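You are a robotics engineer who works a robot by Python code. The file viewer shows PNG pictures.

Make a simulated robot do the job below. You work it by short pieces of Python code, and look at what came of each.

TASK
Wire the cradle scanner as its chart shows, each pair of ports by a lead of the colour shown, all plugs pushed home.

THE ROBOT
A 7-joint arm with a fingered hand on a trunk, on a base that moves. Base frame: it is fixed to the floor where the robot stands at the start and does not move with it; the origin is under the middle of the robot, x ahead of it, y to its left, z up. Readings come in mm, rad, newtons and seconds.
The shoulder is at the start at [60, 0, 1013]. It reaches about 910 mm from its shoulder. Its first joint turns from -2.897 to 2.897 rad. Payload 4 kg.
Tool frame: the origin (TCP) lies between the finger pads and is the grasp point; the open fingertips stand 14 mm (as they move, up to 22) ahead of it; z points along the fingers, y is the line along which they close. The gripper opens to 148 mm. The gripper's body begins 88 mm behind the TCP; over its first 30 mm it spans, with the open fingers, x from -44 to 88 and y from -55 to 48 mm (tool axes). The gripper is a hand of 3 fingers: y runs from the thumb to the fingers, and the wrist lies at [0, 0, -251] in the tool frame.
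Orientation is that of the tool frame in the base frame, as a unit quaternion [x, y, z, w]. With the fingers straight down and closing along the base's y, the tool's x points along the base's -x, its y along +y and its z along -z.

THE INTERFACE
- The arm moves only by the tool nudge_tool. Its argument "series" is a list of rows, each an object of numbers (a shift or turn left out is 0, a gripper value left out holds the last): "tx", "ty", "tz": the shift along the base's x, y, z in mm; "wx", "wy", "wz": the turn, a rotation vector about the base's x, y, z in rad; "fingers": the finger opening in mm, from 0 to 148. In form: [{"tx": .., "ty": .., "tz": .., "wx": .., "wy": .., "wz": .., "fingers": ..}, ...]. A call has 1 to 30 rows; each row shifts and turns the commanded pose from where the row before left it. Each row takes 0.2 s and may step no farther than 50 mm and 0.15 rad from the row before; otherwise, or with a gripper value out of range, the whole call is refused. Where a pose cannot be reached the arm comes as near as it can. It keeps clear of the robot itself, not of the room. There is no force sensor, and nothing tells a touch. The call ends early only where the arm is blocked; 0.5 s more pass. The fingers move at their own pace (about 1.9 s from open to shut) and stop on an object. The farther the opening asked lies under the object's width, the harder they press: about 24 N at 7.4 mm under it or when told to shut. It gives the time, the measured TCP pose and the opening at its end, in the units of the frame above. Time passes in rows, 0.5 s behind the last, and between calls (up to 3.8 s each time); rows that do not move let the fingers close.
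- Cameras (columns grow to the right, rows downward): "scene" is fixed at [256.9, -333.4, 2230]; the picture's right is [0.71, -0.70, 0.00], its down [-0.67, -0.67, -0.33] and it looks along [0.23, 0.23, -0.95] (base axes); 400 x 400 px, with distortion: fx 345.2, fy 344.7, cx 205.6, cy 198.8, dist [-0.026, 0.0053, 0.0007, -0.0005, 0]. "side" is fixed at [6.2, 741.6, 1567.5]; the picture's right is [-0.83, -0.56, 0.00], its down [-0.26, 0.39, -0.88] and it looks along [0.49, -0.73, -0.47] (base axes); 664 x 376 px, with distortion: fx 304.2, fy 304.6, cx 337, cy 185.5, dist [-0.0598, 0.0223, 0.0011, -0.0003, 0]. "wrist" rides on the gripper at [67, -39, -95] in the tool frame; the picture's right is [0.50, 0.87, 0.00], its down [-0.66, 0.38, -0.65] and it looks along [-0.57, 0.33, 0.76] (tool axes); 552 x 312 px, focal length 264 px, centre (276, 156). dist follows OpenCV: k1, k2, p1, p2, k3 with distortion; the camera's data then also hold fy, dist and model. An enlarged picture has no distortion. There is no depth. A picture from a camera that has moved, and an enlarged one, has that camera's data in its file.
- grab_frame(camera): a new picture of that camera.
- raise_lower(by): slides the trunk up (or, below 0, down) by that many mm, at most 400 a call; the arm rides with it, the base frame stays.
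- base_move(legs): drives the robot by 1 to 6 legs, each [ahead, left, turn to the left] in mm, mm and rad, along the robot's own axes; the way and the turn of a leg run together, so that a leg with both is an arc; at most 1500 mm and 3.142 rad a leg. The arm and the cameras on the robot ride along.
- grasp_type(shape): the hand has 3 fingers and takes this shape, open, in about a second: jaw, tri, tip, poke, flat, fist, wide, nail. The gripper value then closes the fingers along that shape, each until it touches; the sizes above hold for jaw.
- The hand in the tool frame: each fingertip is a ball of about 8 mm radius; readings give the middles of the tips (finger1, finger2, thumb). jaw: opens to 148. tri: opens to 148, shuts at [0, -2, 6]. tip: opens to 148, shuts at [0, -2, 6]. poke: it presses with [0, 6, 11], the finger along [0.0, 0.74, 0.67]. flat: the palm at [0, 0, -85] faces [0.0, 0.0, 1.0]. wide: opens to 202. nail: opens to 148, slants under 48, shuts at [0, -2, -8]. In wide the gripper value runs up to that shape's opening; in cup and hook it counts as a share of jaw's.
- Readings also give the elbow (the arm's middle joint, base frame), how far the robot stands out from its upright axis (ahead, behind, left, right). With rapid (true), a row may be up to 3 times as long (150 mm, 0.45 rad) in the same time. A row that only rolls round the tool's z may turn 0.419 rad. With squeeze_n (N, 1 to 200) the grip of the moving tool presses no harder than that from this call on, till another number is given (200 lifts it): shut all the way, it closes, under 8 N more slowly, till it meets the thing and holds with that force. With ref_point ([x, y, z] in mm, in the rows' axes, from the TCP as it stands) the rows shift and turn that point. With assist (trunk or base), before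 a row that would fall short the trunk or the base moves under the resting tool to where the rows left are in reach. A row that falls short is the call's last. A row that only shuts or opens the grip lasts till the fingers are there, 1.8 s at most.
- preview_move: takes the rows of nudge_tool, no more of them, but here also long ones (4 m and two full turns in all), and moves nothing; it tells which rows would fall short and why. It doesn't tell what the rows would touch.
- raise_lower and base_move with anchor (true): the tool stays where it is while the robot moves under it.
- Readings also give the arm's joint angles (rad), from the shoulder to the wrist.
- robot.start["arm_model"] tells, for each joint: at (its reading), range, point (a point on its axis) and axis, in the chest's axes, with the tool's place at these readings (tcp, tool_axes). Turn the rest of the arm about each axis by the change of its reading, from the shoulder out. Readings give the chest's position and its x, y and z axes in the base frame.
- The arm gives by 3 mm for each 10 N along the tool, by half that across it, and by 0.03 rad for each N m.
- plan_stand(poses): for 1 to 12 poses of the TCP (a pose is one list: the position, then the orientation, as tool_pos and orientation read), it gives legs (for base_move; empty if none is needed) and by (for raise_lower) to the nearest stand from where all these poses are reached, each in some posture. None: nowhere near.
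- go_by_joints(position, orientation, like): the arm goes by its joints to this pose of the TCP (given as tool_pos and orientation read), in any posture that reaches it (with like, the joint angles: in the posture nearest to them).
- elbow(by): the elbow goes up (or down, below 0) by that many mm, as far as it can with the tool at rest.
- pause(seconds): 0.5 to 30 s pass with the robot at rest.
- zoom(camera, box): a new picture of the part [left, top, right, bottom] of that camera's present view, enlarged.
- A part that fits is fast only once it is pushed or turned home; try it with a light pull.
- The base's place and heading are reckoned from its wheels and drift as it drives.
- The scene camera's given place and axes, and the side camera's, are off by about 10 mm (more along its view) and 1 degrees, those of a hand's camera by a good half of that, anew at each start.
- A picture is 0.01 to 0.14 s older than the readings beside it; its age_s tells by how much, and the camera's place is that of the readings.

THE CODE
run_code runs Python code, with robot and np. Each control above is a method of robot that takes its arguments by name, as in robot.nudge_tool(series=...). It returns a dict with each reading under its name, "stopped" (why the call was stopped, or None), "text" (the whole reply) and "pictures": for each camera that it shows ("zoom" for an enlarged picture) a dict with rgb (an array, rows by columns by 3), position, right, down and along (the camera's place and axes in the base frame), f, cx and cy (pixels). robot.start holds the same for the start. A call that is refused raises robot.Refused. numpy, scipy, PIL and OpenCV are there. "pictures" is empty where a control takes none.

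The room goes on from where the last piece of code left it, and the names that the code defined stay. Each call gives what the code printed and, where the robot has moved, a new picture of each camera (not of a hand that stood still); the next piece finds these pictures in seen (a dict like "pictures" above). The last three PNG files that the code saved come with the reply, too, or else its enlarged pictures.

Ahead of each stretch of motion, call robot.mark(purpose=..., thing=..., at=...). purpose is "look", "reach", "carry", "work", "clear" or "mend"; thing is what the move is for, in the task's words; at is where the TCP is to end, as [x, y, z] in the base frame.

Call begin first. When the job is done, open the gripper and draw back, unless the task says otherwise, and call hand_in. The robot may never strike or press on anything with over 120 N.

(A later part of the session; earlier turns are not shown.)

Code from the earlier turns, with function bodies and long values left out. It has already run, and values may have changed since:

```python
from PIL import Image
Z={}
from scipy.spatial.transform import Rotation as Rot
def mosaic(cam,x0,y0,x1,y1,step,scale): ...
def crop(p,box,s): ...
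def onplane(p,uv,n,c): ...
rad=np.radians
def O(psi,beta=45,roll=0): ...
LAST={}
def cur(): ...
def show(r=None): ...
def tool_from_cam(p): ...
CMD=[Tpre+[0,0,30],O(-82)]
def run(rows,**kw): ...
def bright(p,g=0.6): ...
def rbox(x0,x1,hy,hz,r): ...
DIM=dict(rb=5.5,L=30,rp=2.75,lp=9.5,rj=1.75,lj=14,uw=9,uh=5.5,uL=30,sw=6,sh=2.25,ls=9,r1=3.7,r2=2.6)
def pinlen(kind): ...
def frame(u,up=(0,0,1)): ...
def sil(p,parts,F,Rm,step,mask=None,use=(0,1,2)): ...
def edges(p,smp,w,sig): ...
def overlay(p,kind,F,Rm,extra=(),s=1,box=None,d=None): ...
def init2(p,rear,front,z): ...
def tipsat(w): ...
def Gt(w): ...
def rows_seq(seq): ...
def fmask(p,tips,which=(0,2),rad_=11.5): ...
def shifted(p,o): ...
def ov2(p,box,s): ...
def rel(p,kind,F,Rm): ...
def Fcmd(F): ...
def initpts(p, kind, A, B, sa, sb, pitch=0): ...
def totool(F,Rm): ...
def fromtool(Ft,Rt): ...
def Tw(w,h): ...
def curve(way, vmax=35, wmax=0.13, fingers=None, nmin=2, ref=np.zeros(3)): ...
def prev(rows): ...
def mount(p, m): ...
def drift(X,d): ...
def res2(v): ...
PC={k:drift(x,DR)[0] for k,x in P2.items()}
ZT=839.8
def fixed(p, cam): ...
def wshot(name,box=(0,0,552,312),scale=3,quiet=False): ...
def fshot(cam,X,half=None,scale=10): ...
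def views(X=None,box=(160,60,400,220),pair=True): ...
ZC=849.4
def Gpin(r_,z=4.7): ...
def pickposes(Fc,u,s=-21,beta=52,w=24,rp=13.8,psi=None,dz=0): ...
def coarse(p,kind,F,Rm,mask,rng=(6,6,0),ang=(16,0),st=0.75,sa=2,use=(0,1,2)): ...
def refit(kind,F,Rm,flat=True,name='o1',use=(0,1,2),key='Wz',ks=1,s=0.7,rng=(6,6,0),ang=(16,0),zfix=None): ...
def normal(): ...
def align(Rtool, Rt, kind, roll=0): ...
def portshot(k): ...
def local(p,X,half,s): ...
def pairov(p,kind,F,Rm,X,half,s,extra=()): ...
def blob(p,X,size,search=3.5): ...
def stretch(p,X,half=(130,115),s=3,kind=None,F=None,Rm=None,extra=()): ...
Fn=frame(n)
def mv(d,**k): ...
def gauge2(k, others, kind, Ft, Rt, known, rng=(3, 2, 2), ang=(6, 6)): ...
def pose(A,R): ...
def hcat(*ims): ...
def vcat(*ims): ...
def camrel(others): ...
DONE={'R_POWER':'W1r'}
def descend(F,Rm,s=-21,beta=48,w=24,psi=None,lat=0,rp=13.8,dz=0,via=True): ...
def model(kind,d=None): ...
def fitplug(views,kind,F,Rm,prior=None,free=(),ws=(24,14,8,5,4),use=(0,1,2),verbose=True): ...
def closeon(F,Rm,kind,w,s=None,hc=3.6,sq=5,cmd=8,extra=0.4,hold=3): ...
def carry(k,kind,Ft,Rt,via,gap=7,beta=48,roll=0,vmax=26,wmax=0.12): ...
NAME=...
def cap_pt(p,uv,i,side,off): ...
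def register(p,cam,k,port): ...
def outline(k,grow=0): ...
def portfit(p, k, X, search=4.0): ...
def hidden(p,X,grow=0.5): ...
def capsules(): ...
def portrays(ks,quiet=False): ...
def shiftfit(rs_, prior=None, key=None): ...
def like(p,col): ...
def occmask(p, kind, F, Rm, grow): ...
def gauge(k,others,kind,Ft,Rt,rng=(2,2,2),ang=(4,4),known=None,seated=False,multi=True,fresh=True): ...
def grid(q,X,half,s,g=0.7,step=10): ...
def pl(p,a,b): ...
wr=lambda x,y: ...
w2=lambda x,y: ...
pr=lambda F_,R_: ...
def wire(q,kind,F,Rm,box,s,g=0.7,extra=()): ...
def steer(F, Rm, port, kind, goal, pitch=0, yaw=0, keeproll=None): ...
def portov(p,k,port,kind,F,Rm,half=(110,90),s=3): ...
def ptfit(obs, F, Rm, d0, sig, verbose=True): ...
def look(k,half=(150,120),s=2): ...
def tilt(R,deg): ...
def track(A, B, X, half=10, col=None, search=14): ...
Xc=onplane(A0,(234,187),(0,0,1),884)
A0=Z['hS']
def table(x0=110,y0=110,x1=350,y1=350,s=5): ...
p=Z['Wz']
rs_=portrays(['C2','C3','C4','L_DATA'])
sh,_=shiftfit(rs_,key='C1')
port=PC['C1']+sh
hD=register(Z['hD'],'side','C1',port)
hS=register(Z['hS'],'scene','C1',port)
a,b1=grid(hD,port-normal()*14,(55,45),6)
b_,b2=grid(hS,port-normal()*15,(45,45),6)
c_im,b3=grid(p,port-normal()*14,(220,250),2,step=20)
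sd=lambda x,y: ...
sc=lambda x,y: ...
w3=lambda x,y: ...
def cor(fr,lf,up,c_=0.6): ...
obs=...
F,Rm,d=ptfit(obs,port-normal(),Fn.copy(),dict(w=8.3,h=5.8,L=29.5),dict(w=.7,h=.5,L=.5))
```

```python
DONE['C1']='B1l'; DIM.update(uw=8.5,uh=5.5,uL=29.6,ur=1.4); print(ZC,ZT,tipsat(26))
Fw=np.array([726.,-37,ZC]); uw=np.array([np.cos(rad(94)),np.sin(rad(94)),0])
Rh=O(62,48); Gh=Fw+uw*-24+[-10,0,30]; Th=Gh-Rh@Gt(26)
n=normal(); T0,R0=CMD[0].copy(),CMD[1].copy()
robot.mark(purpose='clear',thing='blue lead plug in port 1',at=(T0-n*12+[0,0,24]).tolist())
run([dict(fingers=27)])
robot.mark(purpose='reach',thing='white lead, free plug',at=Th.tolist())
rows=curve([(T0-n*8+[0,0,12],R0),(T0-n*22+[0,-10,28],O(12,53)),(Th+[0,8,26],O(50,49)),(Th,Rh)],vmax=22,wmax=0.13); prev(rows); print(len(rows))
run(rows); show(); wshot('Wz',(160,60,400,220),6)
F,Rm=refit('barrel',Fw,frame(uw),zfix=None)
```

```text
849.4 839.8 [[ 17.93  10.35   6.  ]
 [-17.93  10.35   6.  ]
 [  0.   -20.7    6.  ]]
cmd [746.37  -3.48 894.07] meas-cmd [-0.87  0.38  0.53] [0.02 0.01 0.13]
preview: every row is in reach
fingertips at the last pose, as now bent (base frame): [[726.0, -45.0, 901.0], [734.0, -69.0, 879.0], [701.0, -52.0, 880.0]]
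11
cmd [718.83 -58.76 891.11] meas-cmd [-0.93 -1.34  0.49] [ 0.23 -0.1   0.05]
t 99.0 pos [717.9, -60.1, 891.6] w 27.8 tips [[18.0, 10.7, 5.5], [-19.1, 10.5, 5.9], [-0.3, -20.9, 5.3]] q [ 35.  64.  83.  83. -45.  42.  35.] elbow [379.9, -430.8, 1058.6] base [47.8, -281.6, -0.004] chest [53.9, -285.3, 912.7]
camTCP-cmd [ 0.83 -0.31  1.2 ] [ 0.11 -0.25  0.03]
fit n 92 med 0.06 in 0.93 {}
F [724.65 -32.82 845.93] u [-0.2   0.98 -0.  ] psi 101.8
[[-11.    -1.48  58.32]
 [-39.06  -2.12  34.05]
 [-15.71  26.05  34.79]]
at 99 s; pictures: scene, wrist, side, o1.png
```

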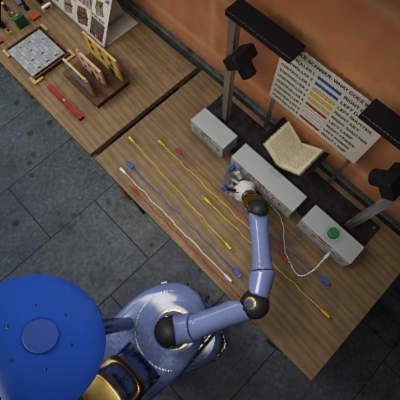

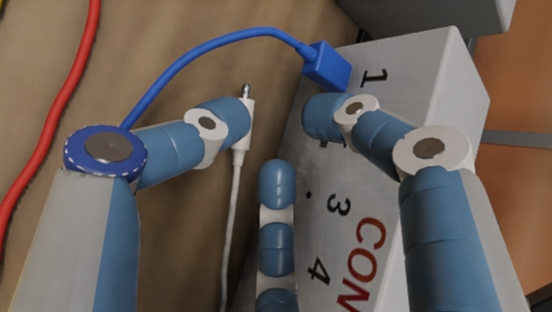

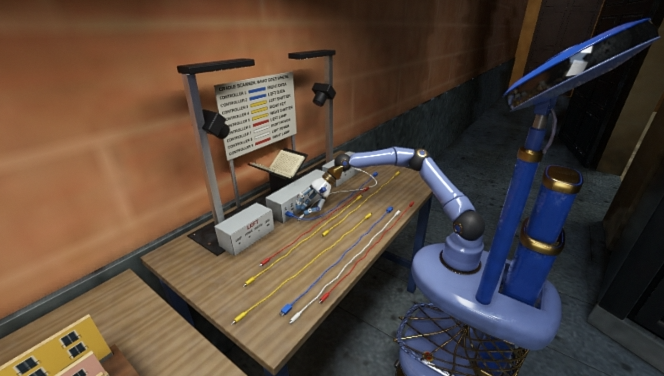

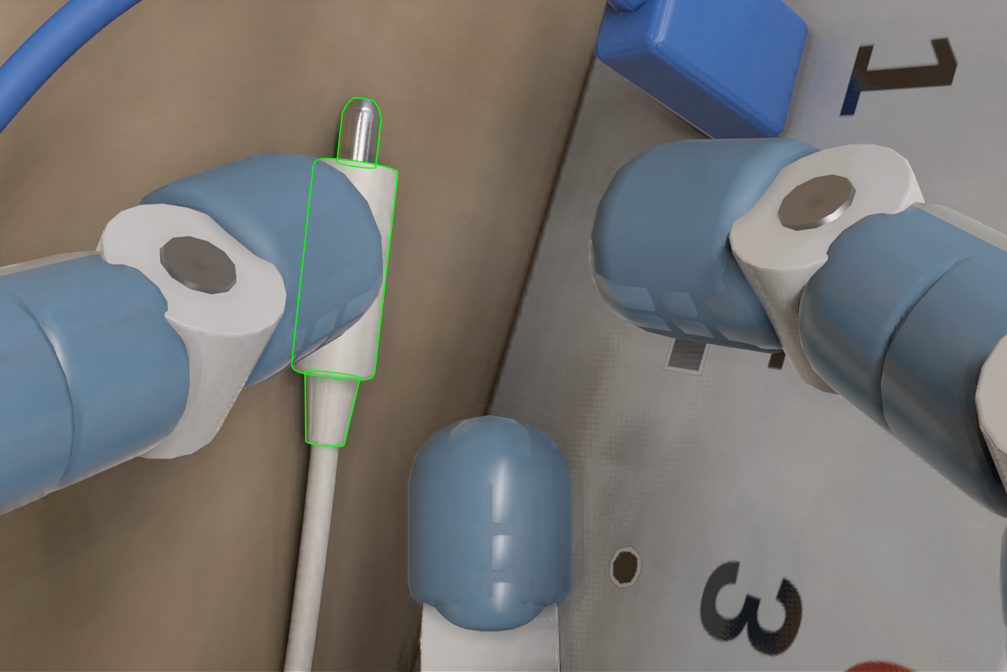

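```python
u=Rm[:,0]; lf=np.cross([0,0,1],u); Fc=Fcmd(F)
w=30; Rh=O(62,48); t2=tipsat(w)[1]
P2=Fc+u*-34-lf*13.8; P2[2]=ZC+1.0; print('finger2 at',P2,'thumb',P2+Rh@(tipsat(w)[2]-t2))
robot.mark(purpose='work',thing='white plug: rake it clear of the controller',at=(P2+[-21,2,0]-Rh@t2).tolist())
rows=curve([(P2+[0,0,14],Rh),(P2,Rh)],vmax=10,fingers=w,ref=t2)
rows+=[dict(tx=-4.),dict(tx=-6.,ty=.7),dict(tx=-6.,ty=.7),dict(tx=-5.,ty=.6)]
run(rows); show(); wshot('Wz',(160,60,400,220),6); Image.fromarray(overlay(Z['Wz'],None,F,Rm,s=0.7)).save('o1.png')
```

```text
finger2 at [744.08 -63.06 850.4 ] thumb [709.36 -44.61 850.4 ]
cmd [707.19 -49.07 862.85] meas-cmd [ 0.81  0.77 -1.05] [ 0.16 -0.18  0.  ]
t 101.2 pos [708.0, -48.3, 861.8] w 30.1 tips [[20.2, 11.8, 5.6], [-20.0, 11.1, 5.5], [-0.1, -22.0, 5.1]] q [ 35.  63.  80.  88. -46.  36.  37.] elbow [380.9, -432.8, 1058.4] base [47.8, -281.6, -0.004] chest [54.0, -285.2, 912.7]
camTCP-cmd [0.02 1.44 0.08] [ 0.06 -0.2  -0.16]
at 101 s; pictures: scene, wrist, side, o1.png
```

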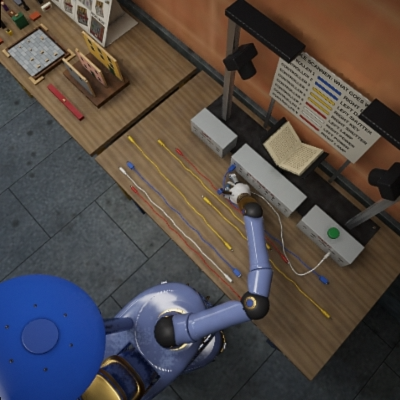

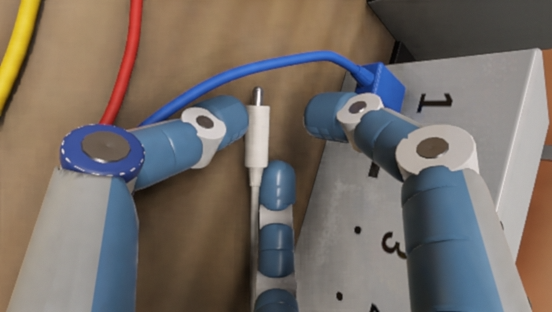

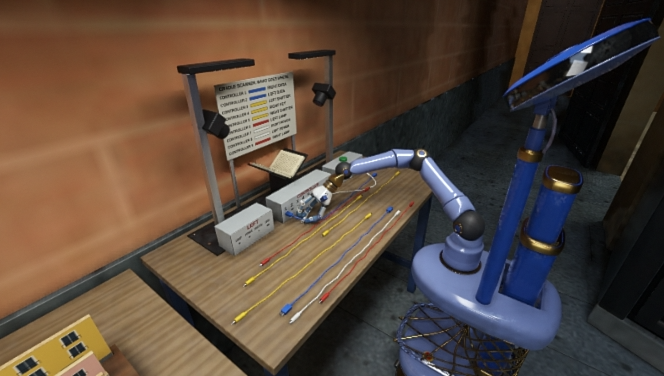

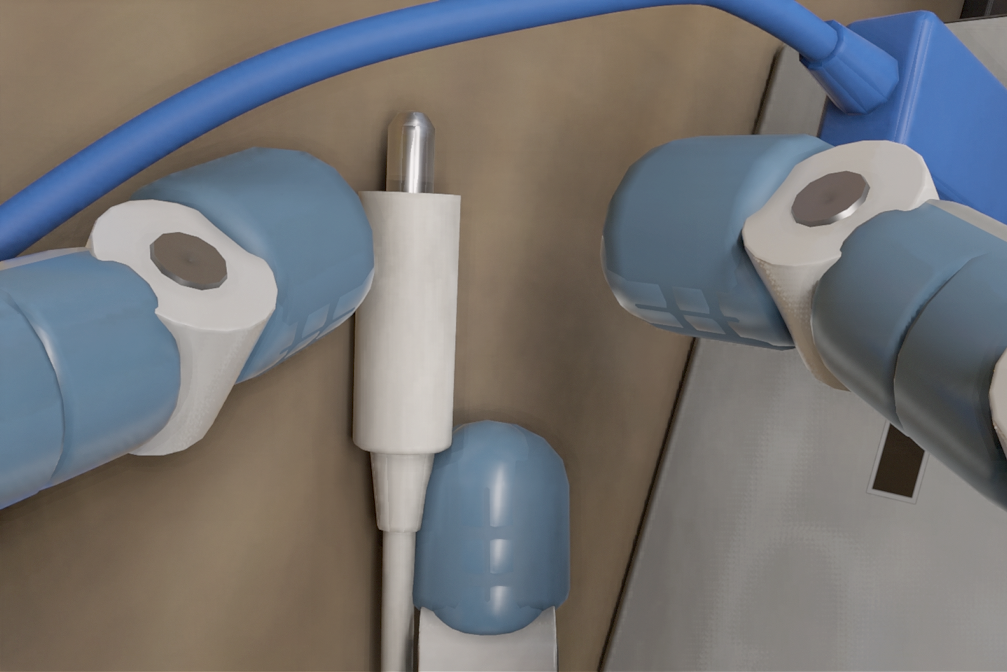

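```python
p=Z['Wz']; F,Rm=init2(p,(402/.7,440/.7),(410/.7,195/.7),845.8); F,Rm=refit('barrel',F,Rm,rng=(3,3,0),ang=(6,0))
print('face x at y=-60:',PC['C2'][0]+0.8)
```

```text
fit n 159 med 0.09 in 0.9 {}
F [702.51 -28.84 845.15] u [-0.31  0.95  0.  ] psi 107.9
[[ -5.64 -13.    31.47]
 [-36.06  -9.63   5.41]
 [ -8.15  17.05   6.08]]
face x at y=-60: 763.3936964372781
at 101 s; pictures: o1.png
```

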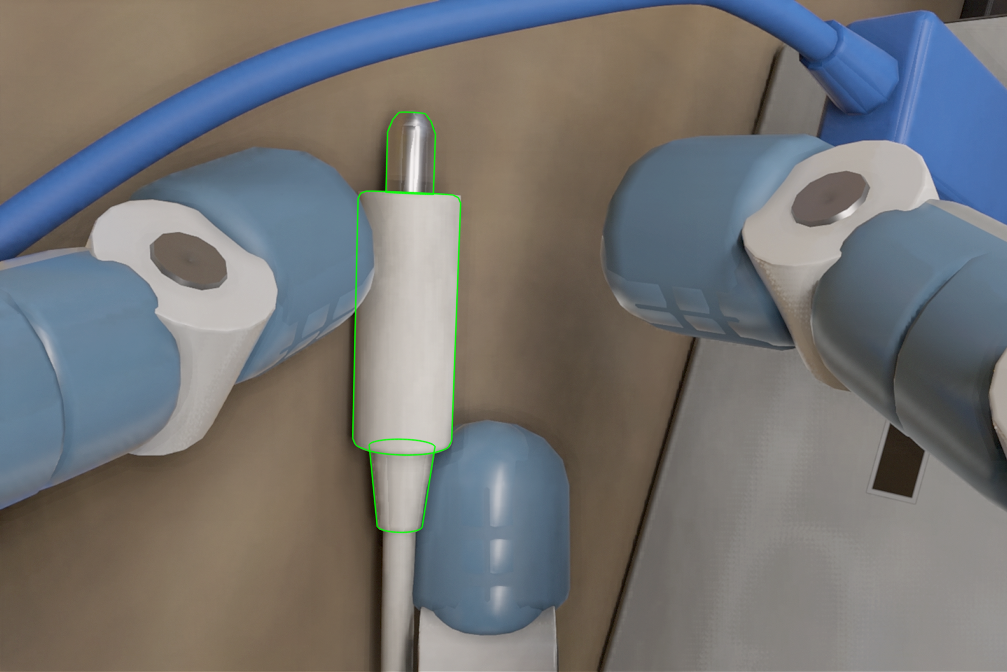

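```python
robot.mark(purpose='work',thing='white plug: turn it between the fingers',at=(CMD[0]+[0,0,-4]).tolist())
run([dict(tz=-1.2,fingers=26),dict(tz=-1.0,fingers=22),dict(tz=-1.0,fingers=17.5),dict(tz=-0.6),dict(tz=0.)],squeeze_n=5); show(); p=wshot('Wz',(160,60,400,220),6)
F_=F+Rm[:,0]*-21; u_=np.array([np.cos(rad(88)),np.sin(rad(88)),0]); F,Rm=refit('barrel',F_+u_*21+[-2,0,0],frame(u_),rng=(6,6,0),ang=(16,0))
```

```text
cmd [707.19 -49.07 859.05] meas-cmd [0.91 0.67 0.65] [ 0.16 -0.18  0.  ]
t 102.7 pos [708.1, -48.4, 859.7] w 17.4 tips [[9.1, 4.6, 4.0], [-10.8, 6.6, 4.1], [-0.6, -16.3, 5.0]] q [ 35.  65.  81.  88. -47.  36.  37.] elbow [383.1, -436.9, 1055.1] base [47.8, -281.6, -0.004] chest [53.0, -285.9, 913.8]
camTCP-cmd [ 1.07 -0.1   1.16] [ 0.04 -0.19 -0.04]
fit n 159 med 0.47 in 0.81 {}
F [703.6  -23.64 845.19] u [-0.16  0.99 -0.  ] psi 99.0
[[-17.8   -6.05  19.91]
 [-33.43  -8.93   7.77]
 [-19.29  11.62   5.17]]
at 103 s; pictures: scene, wrist, side, o1.png
```

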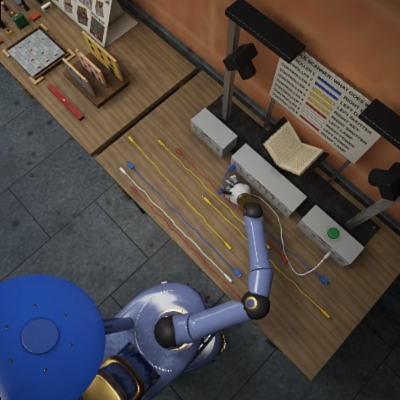

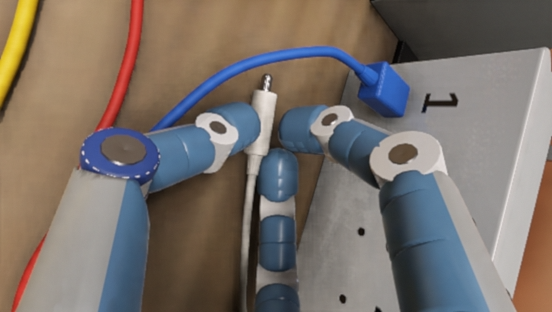

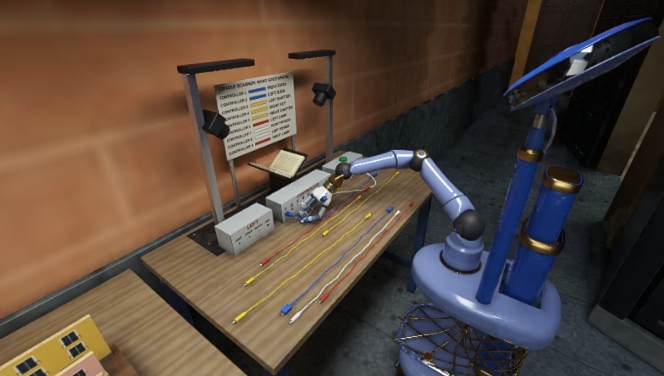

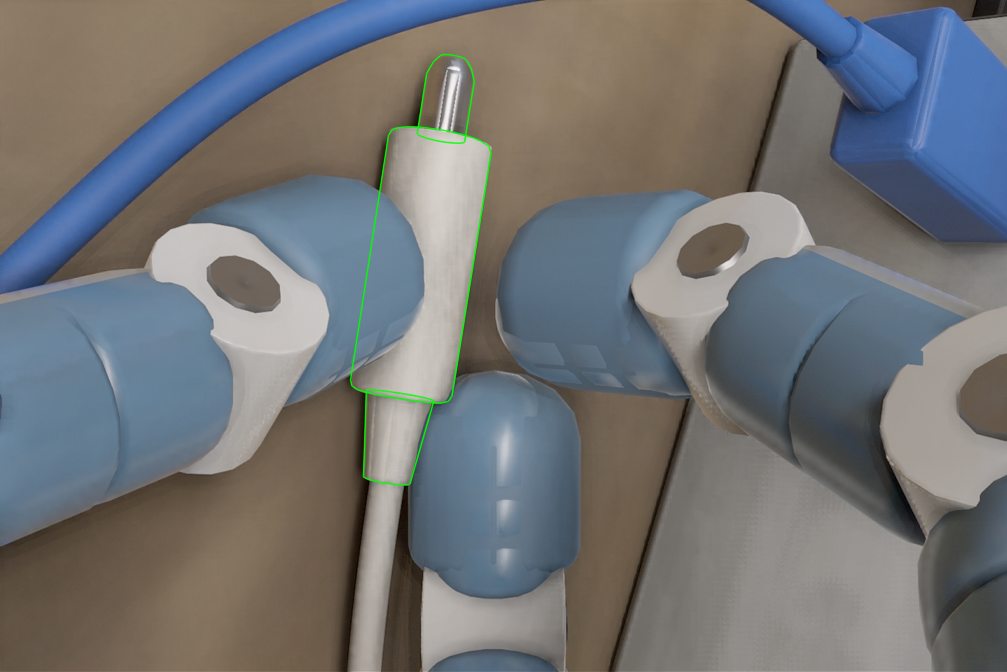

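```python
tp=np.array(LAST['fingertips']); P2=CMD[0]+CMD[1]@tp[1]; Rz=Rot.from_rotvec([0,0,rad(-10)]).as_matrix(); d_=np.array([-5.,0,0])
Tm,Rmeas=tool_from_cam(Z['Wz']); P2m=Tm+Rmeas@tp[1]
Fp=P2m+Rz@(F-P2m)+d_; Rp=frame([np.cos(rad(92)),np.sin(rad(92)),0]); Fp=Fp+[-1.2,0,0]
Fc=Fcmd(Fp); Tpre,Tend,Rg=pickposes(Fc,Rp[:,0],s=-21,beta=48,w=24,psi=90)
robot.mark(purpose='reach',thing='white lead, free plug',at=Tpre.tolist())
R1=Rz@CMD[1]; T1=P2+d_-R1@tp[1]
seq=[((CMD[0]+T1)/2,Rot.from_rotvec([0,0,rad(-5)]).as_matrix()@CMD[1],None),(T1,R1,None),(T1+[0,0,1.2],R1,24)]
for f in (0.1,0.3,0.5,0.7,0.9,1):
    R_=O(52+38*f,48); g=(T1+[0,0,1.5]+R1@Gt(24))*(1-f)+(Tpre+Rg@Gt(24))*f; seq.append((g-R_@Gt(24),R_,None))
run(rows_seq(seq)); show(); p=wshot('Wz',(160,60,400,220),6); F,Rm=refit('barrel',Fp,Rp)
```

```text
cmd [702.7  -41.47 861.43] meas-cmd [ 0.   -0.03  1.27] [-0.11 -0.16  0.06]
t 104.8 pos [702.7, -41.5, 862.7] w 23.1 tips [[17.1, 10.8, 5.5], [-17.2, 10.6, 6.6], [0.0, -20.0, 6.3]] q [ 25.  78.  91.  62. -40.  68.   2.] elbow [428.1, -394.5, 988.8] base [47.8, -281.6, -0.004] chest [52.5, -285.0, 914.8]
camTCP-cmd [-1.26  1.48  1.18] [-0.08 -0.2   0.03]
fit n 159 med 0.04 in 0.89 {}
F [697.84 -16.54 845.12] u [-0.27  0.96 -0.  ] psi 105.8
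[[ -6.82  -2.6   28.8 ]
 [-29.87 -13.79   5.98]
 [-20.78  20.12   5.77]]
at 105 s; pictures: scene, wrist, side, o1.png
```

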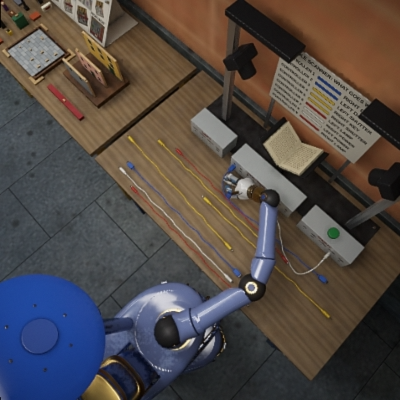

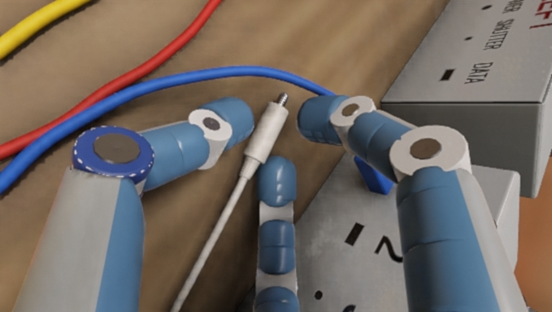

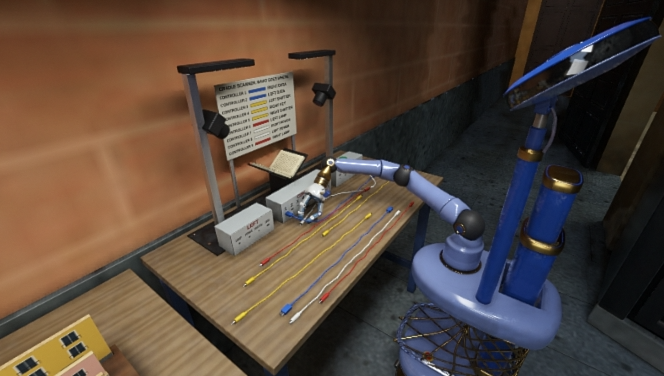

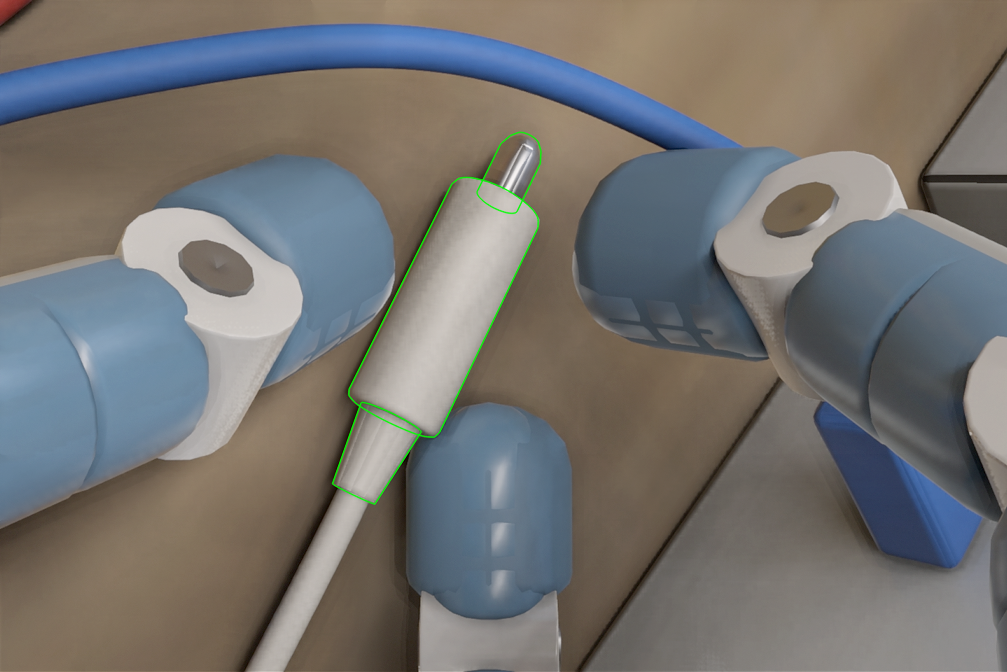

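```python
def pinch(F,Rm,kind,w,s=-21,psi=None,beta=None,hc=3.6,sq=5,cmd=8,extra=0.4,hold=3):
    # from open tips beside the plug: square up, centre, press to the table and shut
    rp=17.0 if kind=='usb' else 13.8
    T,R=tool_from_cam(Z['Wz']); Fr=frame(Rm[:,0]*[1,1,0]); er=np.array([.866,.5,0])
    h=R@er; ps0=np.degrees(np.arctan2(h[1],h[0])); ps=np.degrees(np.arctan2(Rm[1,0],Rm[0,0])) if psi is None else psi
    dps=(ps-ps0+180)%360-180; Rz=Rot.from_rotvec([0,0,rad(dps)]).as_matrix()
    g=(T+R@Gt(w)-F)@Fr; g[2]-=g[0]*Rm[2,0]
    rise=(Rz@R@(Gpin(rp)-Gt(w)))@Fr
    d=np.array([0 if s is None else s-g[0]-rise[0],-g[1]-rise[1],-(g[2]-hc)]); print('open tips mid',g,'move',d,'turn',round(dps,1))
    d=Fr@d; dz=-(rise[2]+extra); G0=CMD[0]+CMD[1]@Gt(w); R0=CMD[1].copy(); seq=[]
    k=max(1,int(np.ceil(abs(dps)/6)),int(np.ceil(np.linalg.norm(d[:2])/5)))
    def at(f,z): 
        R_=Rot.from_rotvec([0,0,rad(dps)*f]).as_matrix()@R0; return G0+np.r_[d[:2]*f,z]-R_@Gt(w),R_
    for i in range(k): seq.append(at((i+1)/k,d[2]*0.7*((i+1)/k)**2)+(None,))
    seq+=[at(1,d[2]+dz*0.4)+(None,),at(1,d[2]+dz*0.8)+(cmd,),at(1,d[2]+dz)+(None,)]+[at(1,d[2]+dz)+(None,)]*hold
    return run(rows_seq(seq),squeeze_n=sq)
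robot.mark(purpose='reach',thing='white lead, free plug',at=(CMD[0]+[2,3,-5]).tolist())
pinch(F,Rm,'barrel',24,s=-21,psi=98,hold=4); show(); p=wshot('Wz',(160,60,400,220),6); F,Rm=refit('barrel',F,Rm,flat=False,rng=(3,3,1),ang=(10,4))
```

```text
open tips mid [-25.61   3.49   6.14] move [ 3.61 -3.36 -2.54] turn 7.7
cmd [704.65 -37.1  855.44] meas-cmd [-0.85  1.4   1.06] [ 0.2  -0.18 -0.07]
t 106.9 pos [703.8, -35.7, 856.5] w 14.0 tips [[7.5, 4.0, 2.0], [-11.4, 8.7, 4.9], [-0.3, -11.4, 5.2]] q [ 19.  80.  91.  50. -39.  78.  -8.] elbow [437.3, -359.4, 977.3] base [47.8, -281.6, -0.004] chest [52.2, -285.1, 914.8]
camTCP-cmd [-1.69  1.47  2.42] [ 0.14 -0.18 -0.03]
fit n 106 med 0.5 in 0.73 {}
F [698.54 -15.33 844.88] u [-0.25  0.97 -0.05] psi 104.3
[[-14.42   0.2   17.32]
 [-22.54 -12.46   4.61]
 [-19.97  10.36   4.12]]
at 107 s; pictures: scene, wrist, side, o1.png
```

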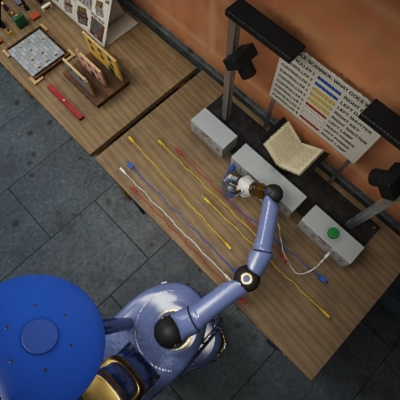

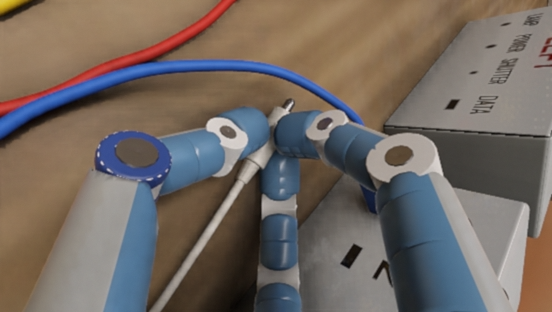

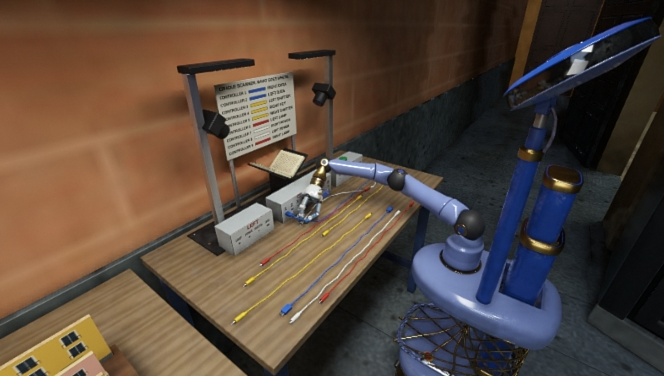

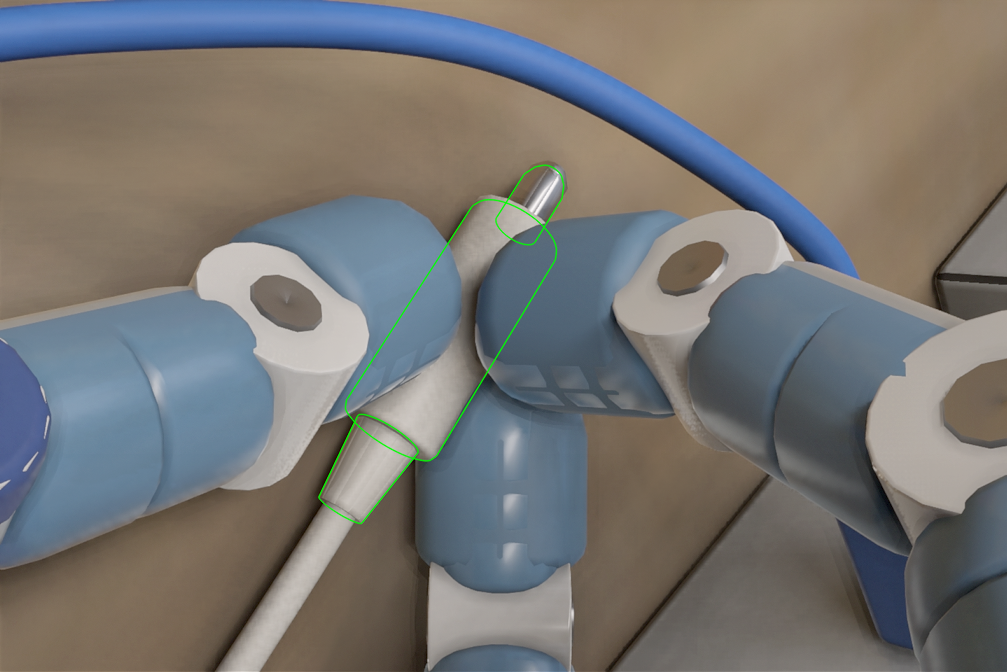

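```python
THING='white lead plug'; Ft,Rt=totool(F,Rm); kind='barrel'; print(NAME['C7'])
robot.mark(purpose='carry',thing=THING+' to '+NAME['C7'],at=(PC['C7']+[-35,0,14]).tolist())
run([dict(tz=2.,ty=-1.),dict(tz=3.,ty=-4.),dict(tz=3.,ty=-7.,wz=-0.03),dict(tz=4.,ty=-8.,tx=-1.,wz=-0.05)]); show()
p=wshot('Wz',(160,60,400,220),6); F,Rm=refit('barrel',*fromtool(Ft,Rt),flat=False,rng=(3,3,3),ang=(8,12))
```

```text
CONTROLLER 7
cmd [703.65 -57.1  867.44] meas-cmd [ 0.35  0.9  -0.24] [-0.07 -0.15 -0.23]
t 108.2 pos [704.0, -56.2, 867.2] w 13.9 tips [[9.4, 4.3, 3.1], [-12.6, 6.4, 6.0], [0.3, -13.1, 5.0]] q [ 24.  78.  91.  58. -39.  73.  -3.] elbow [427.7, -390.8, 989.1] base [47.8, -281.6, -0.004] chest [52.5, -284.9, 914.8]
camTCP-cmd [0.57 1.39 1.03] [-0.12 -0.2  -0.24]
fit n 106 med 0.96 in 0.75 {}
F [700.95 -35.44 853.9 ] u [-0.1   0.99 -0.09] psi 95.9
[[-13.09  -0.66  18.97]
 [-22.18 -13.     2.8 ]
 [-20.93  10.3    4.57]]
at 108 s; pictures: scene, wrist, side, o1.png
```

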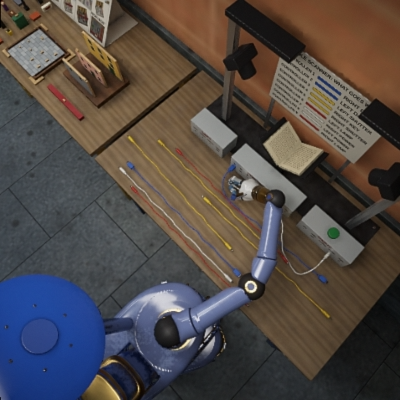

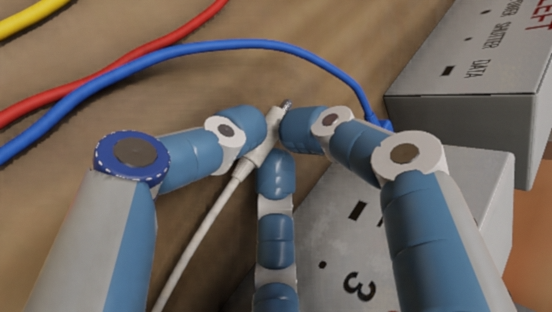

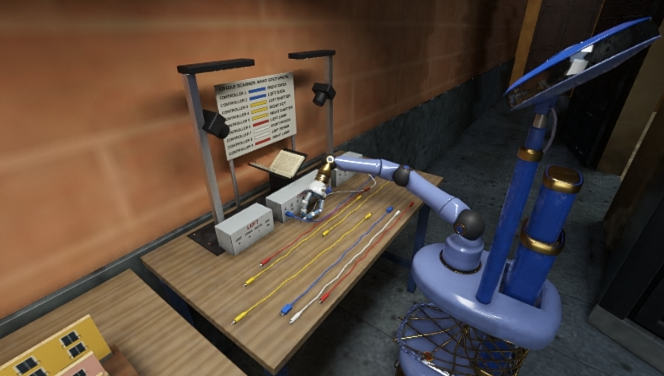

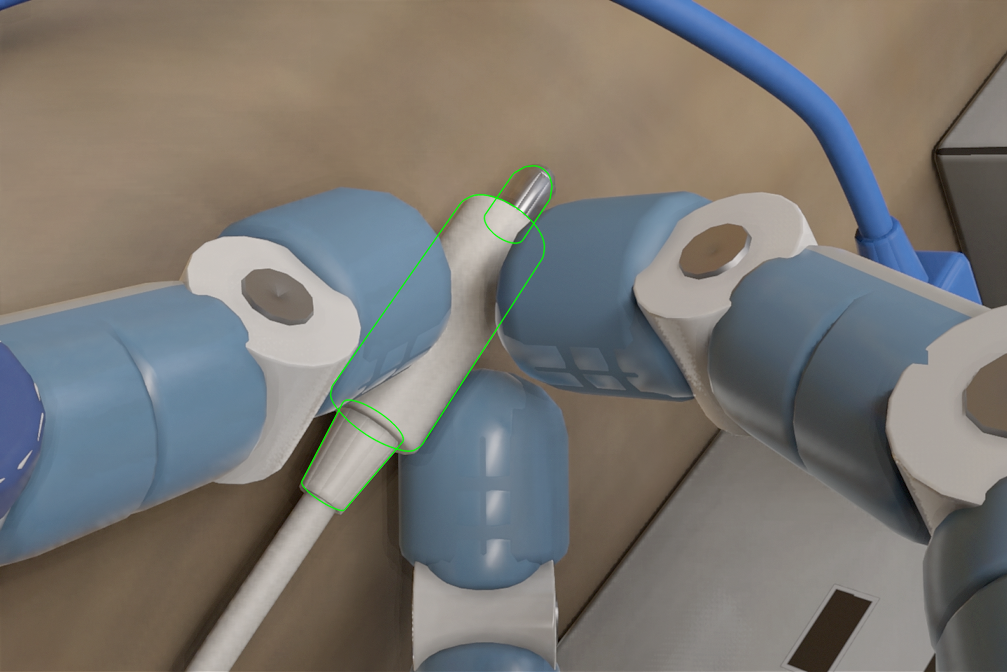

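```python
Ft,Rt=totool(F,frame(Rm[:,0]*[1,1,0.3]))
carry('C7','barrel',Ft,Rt,via=lambda Rg:[((700,-60,872),O(76,48)),((702,-140,888),O(40,48))],gap=7,vmax=24,wmax=0.11); show()
F,Rm,port,e=gauge('C7',['C6','C8','C5'],'barrel',Ft,Rt,rng=(3,3,4),ang=(12,20))
```

```text
18 rows
cmd [ 723.03 -221.62  894.21] meas-cmd [ 1.87  1.72 -0.31] [-0.12 -0.13 -0.07]
t 112.3 pos [724.9, -219.9, 893.9] w 9.7 tips [[7.1, 4.6, 2.8], [-9.8, 3.8, 4.7], [0.4, -9.6, 5.3]] q [-16.  20.  -6. 107. -61.  11. 131.] elbow [256.7, -251.7, 1219.3] base [47.8, -281.6, -0.004] chest [53.0, -285.8, 913.4]
camTCP-cmd [1.9  1.31 0.22] [-0.27 -0.16 -0.14]
   C7 q 1.0 grow 0.06 on z [ 0.85 -0.19  0.  ] 
   C6 q 1.0 grow 0.09 on z [ 0.77 -0.35  0.  ] 
   C8 q 0.44 grow -0.02 on z [-4.77  7.    0.  ] DROP
fit n 103 med 1.05 in 0.63 {}
wrist TIP (in,left,up) [-6.77  2.07 -7.5 ] yaw,pitch [ 19.13 -10.96] roll 2.0
fit n 118 med 0.96 in 0.69 {}
three TIP (in,left,up) [-6.64  2.01 -7.69] yaw,pitch [ 19.38 -10.59] roll 2.1
shift [ 1.17 -0.51 -0.46] in tool [-1.9  -0.62 29.63] [ 0.58 -0.11  0.81]
[[-17.03   5.48  22.54]
 [-25.2    1.57   8.13]
 [-17.29  16.21  10.81]]
at 113 s; pictures: scene, wrist, side, o2.png, o1.png
```

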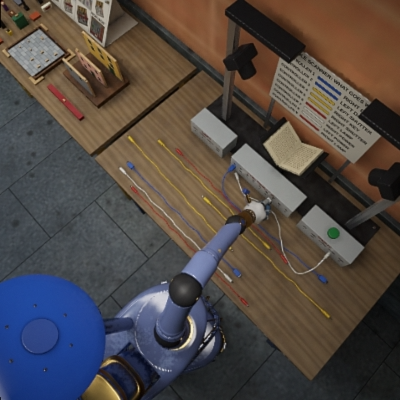

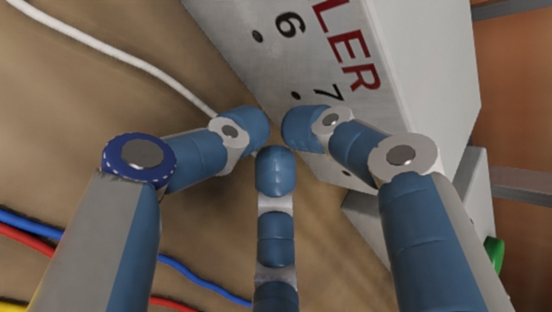

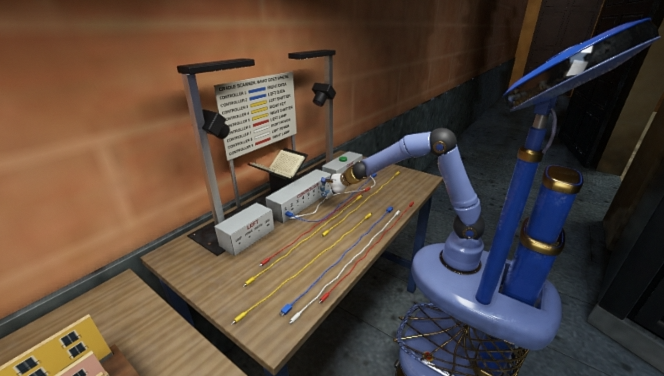

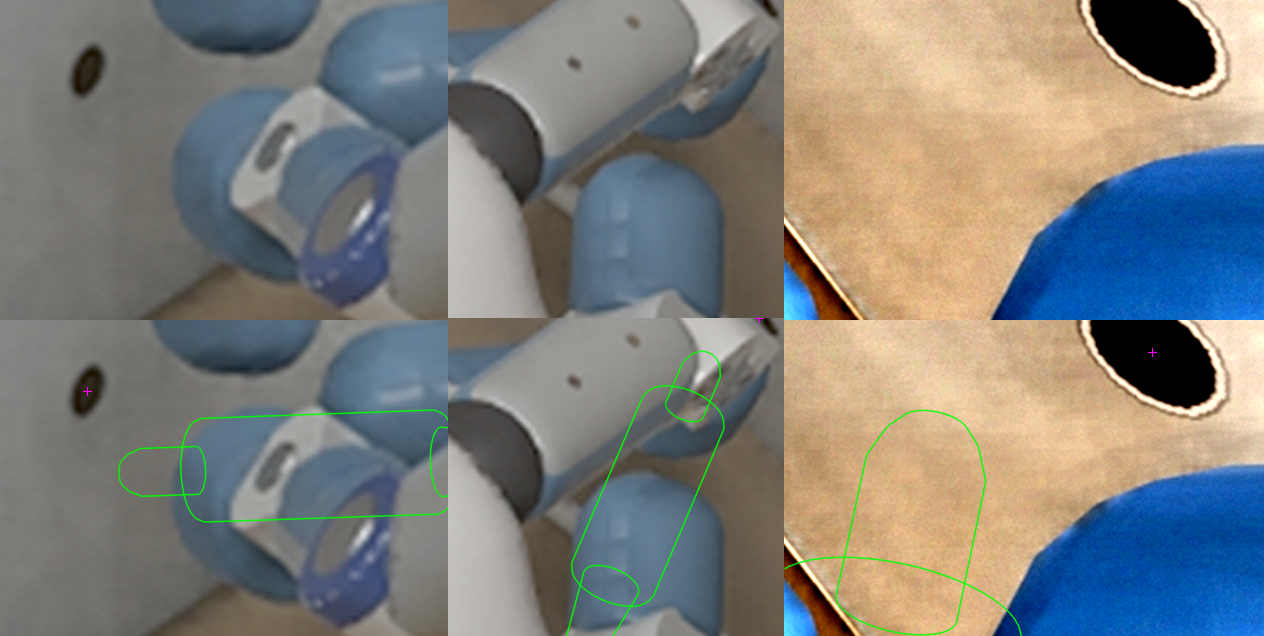

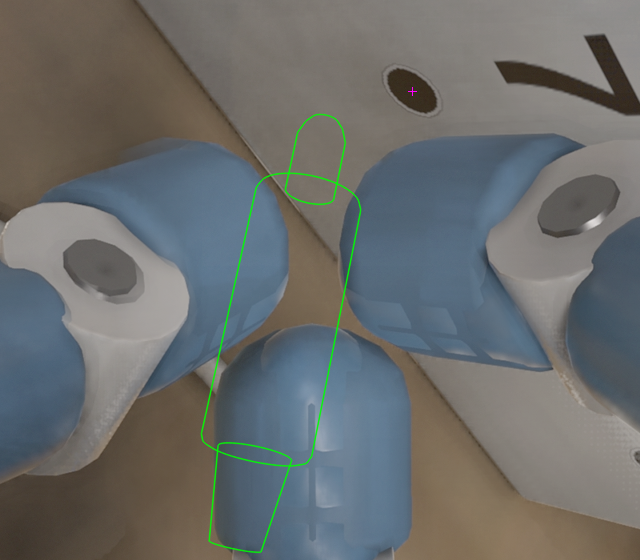

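```python
q=fixed(mosaic('scene',215,150,315,260,(50,55),10),'scene'); Z['T']=q; Image.fromarray(bright(q,0.8)['rgb']).save('o3.png')
a=fshot('side',cur()[0],half=(40,28),scale=12); Image.fromarray(bright(a,0.7)['rgb']).save('o2.png')
p=wshot('Wf',(0,0,552,312),3); Image.fromarray(bright(p,0.7)['rgb']).resize((1242,702)).save('o1.png')
```

```text
camTCP-cmd [1.9  1.31 0.22] [-0.27 -0.16 -0.14]
at 113 s; pictures: o3.png, o2.png, o1.png
```

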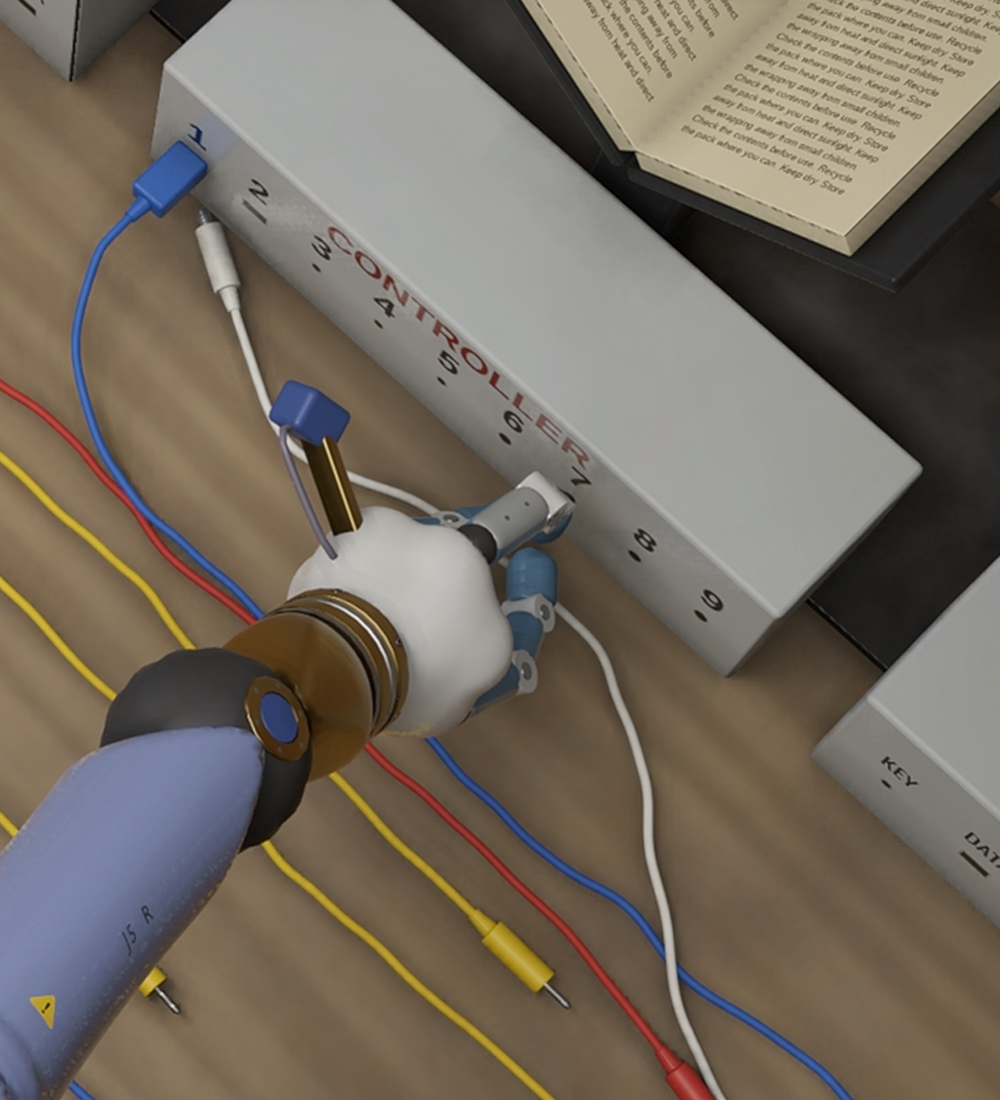

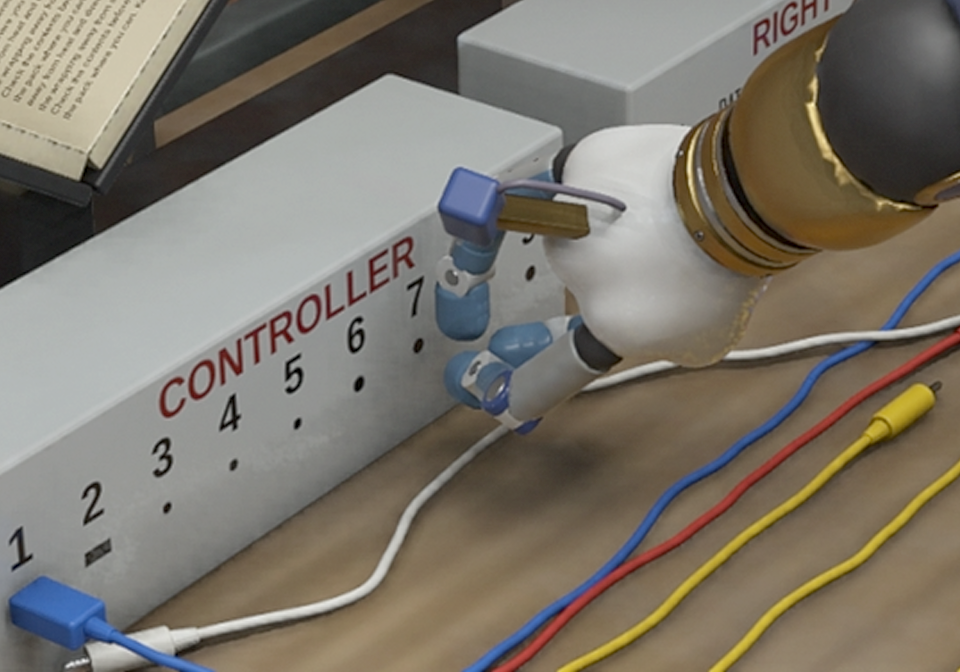

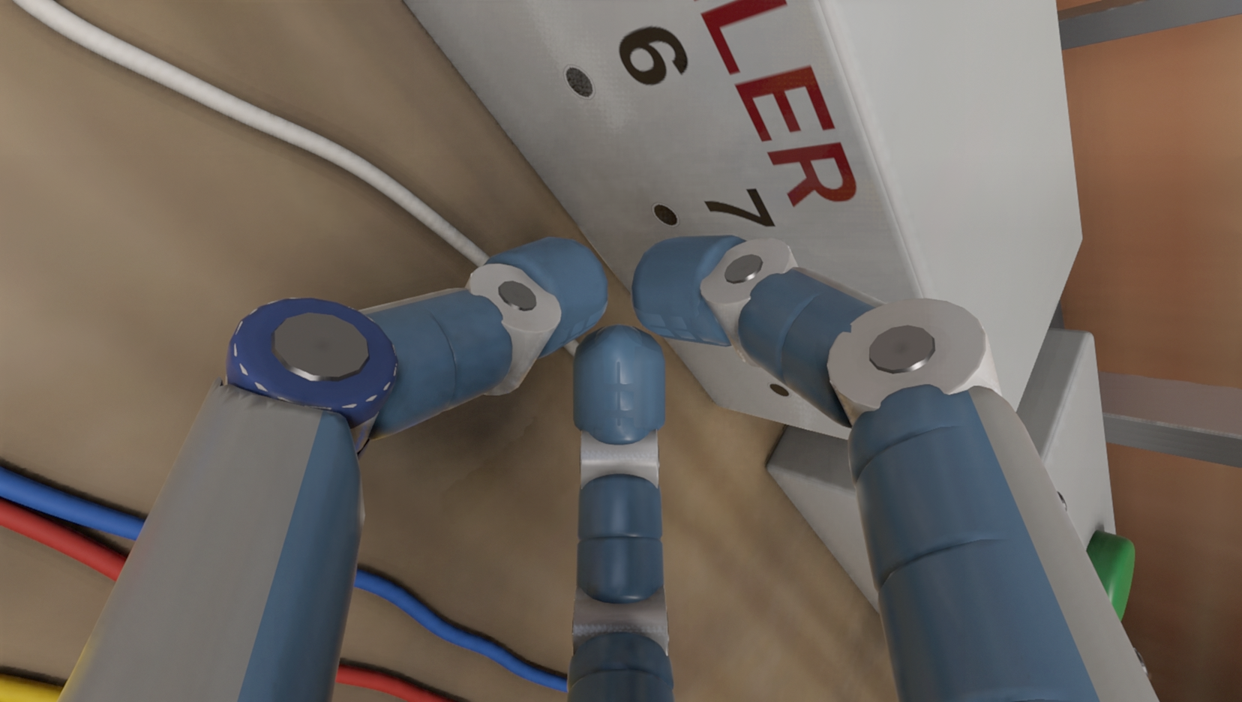

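```python
p=Z['Wz']; a=crop(bright(p,0.6),(480,230,980,640),2)['rgb']; Image.fromarray(a).save('o1.png')
a=fshot('side',cur()[0]+[0,0,0],half=(14,14),scale=24); b=fshot('scene',cur()[0],half=(12,12),scale=28); Image.fromarray(hcat(bright(a,0.7)['rgb'],bright(b,0.7)['rgb'])).save('o2.png')
print(robot.start['text'][:3000])
```

```text
clock: 0.0
tool_pos: [167.2, -277.2, 988.1]
orientation: [0.001, 1.0, 0.0, 0.0]
width: 147.7
shape: jaw
fingertips: [[70.8, 40.8, 6.1], [-70.8, 41.3, 6.7], [0.1, -82.2, 6.2]]
joint angles: [-0.005, -0.298, -1.026, 2.171, -0.279, 1.143, -2.454]
elbow: [-19.7, -31.8, 1341.6]
trunk travel left (down, up): [-448.0, 142.0]
robot x, y, heading: [1.0, 3.0, -0.001]
stands out: [261.0, 285.0, 320.0, 368.0]
chest position: [0.2, -0.8, 1013.3]
chest axes: [[1.0, 0.0, 0.0001], [0.0, 1.0, 0.0], [-0.0001, 0.0, 1.0]]
at 113 s; pictures: o1.png, o2.png
```

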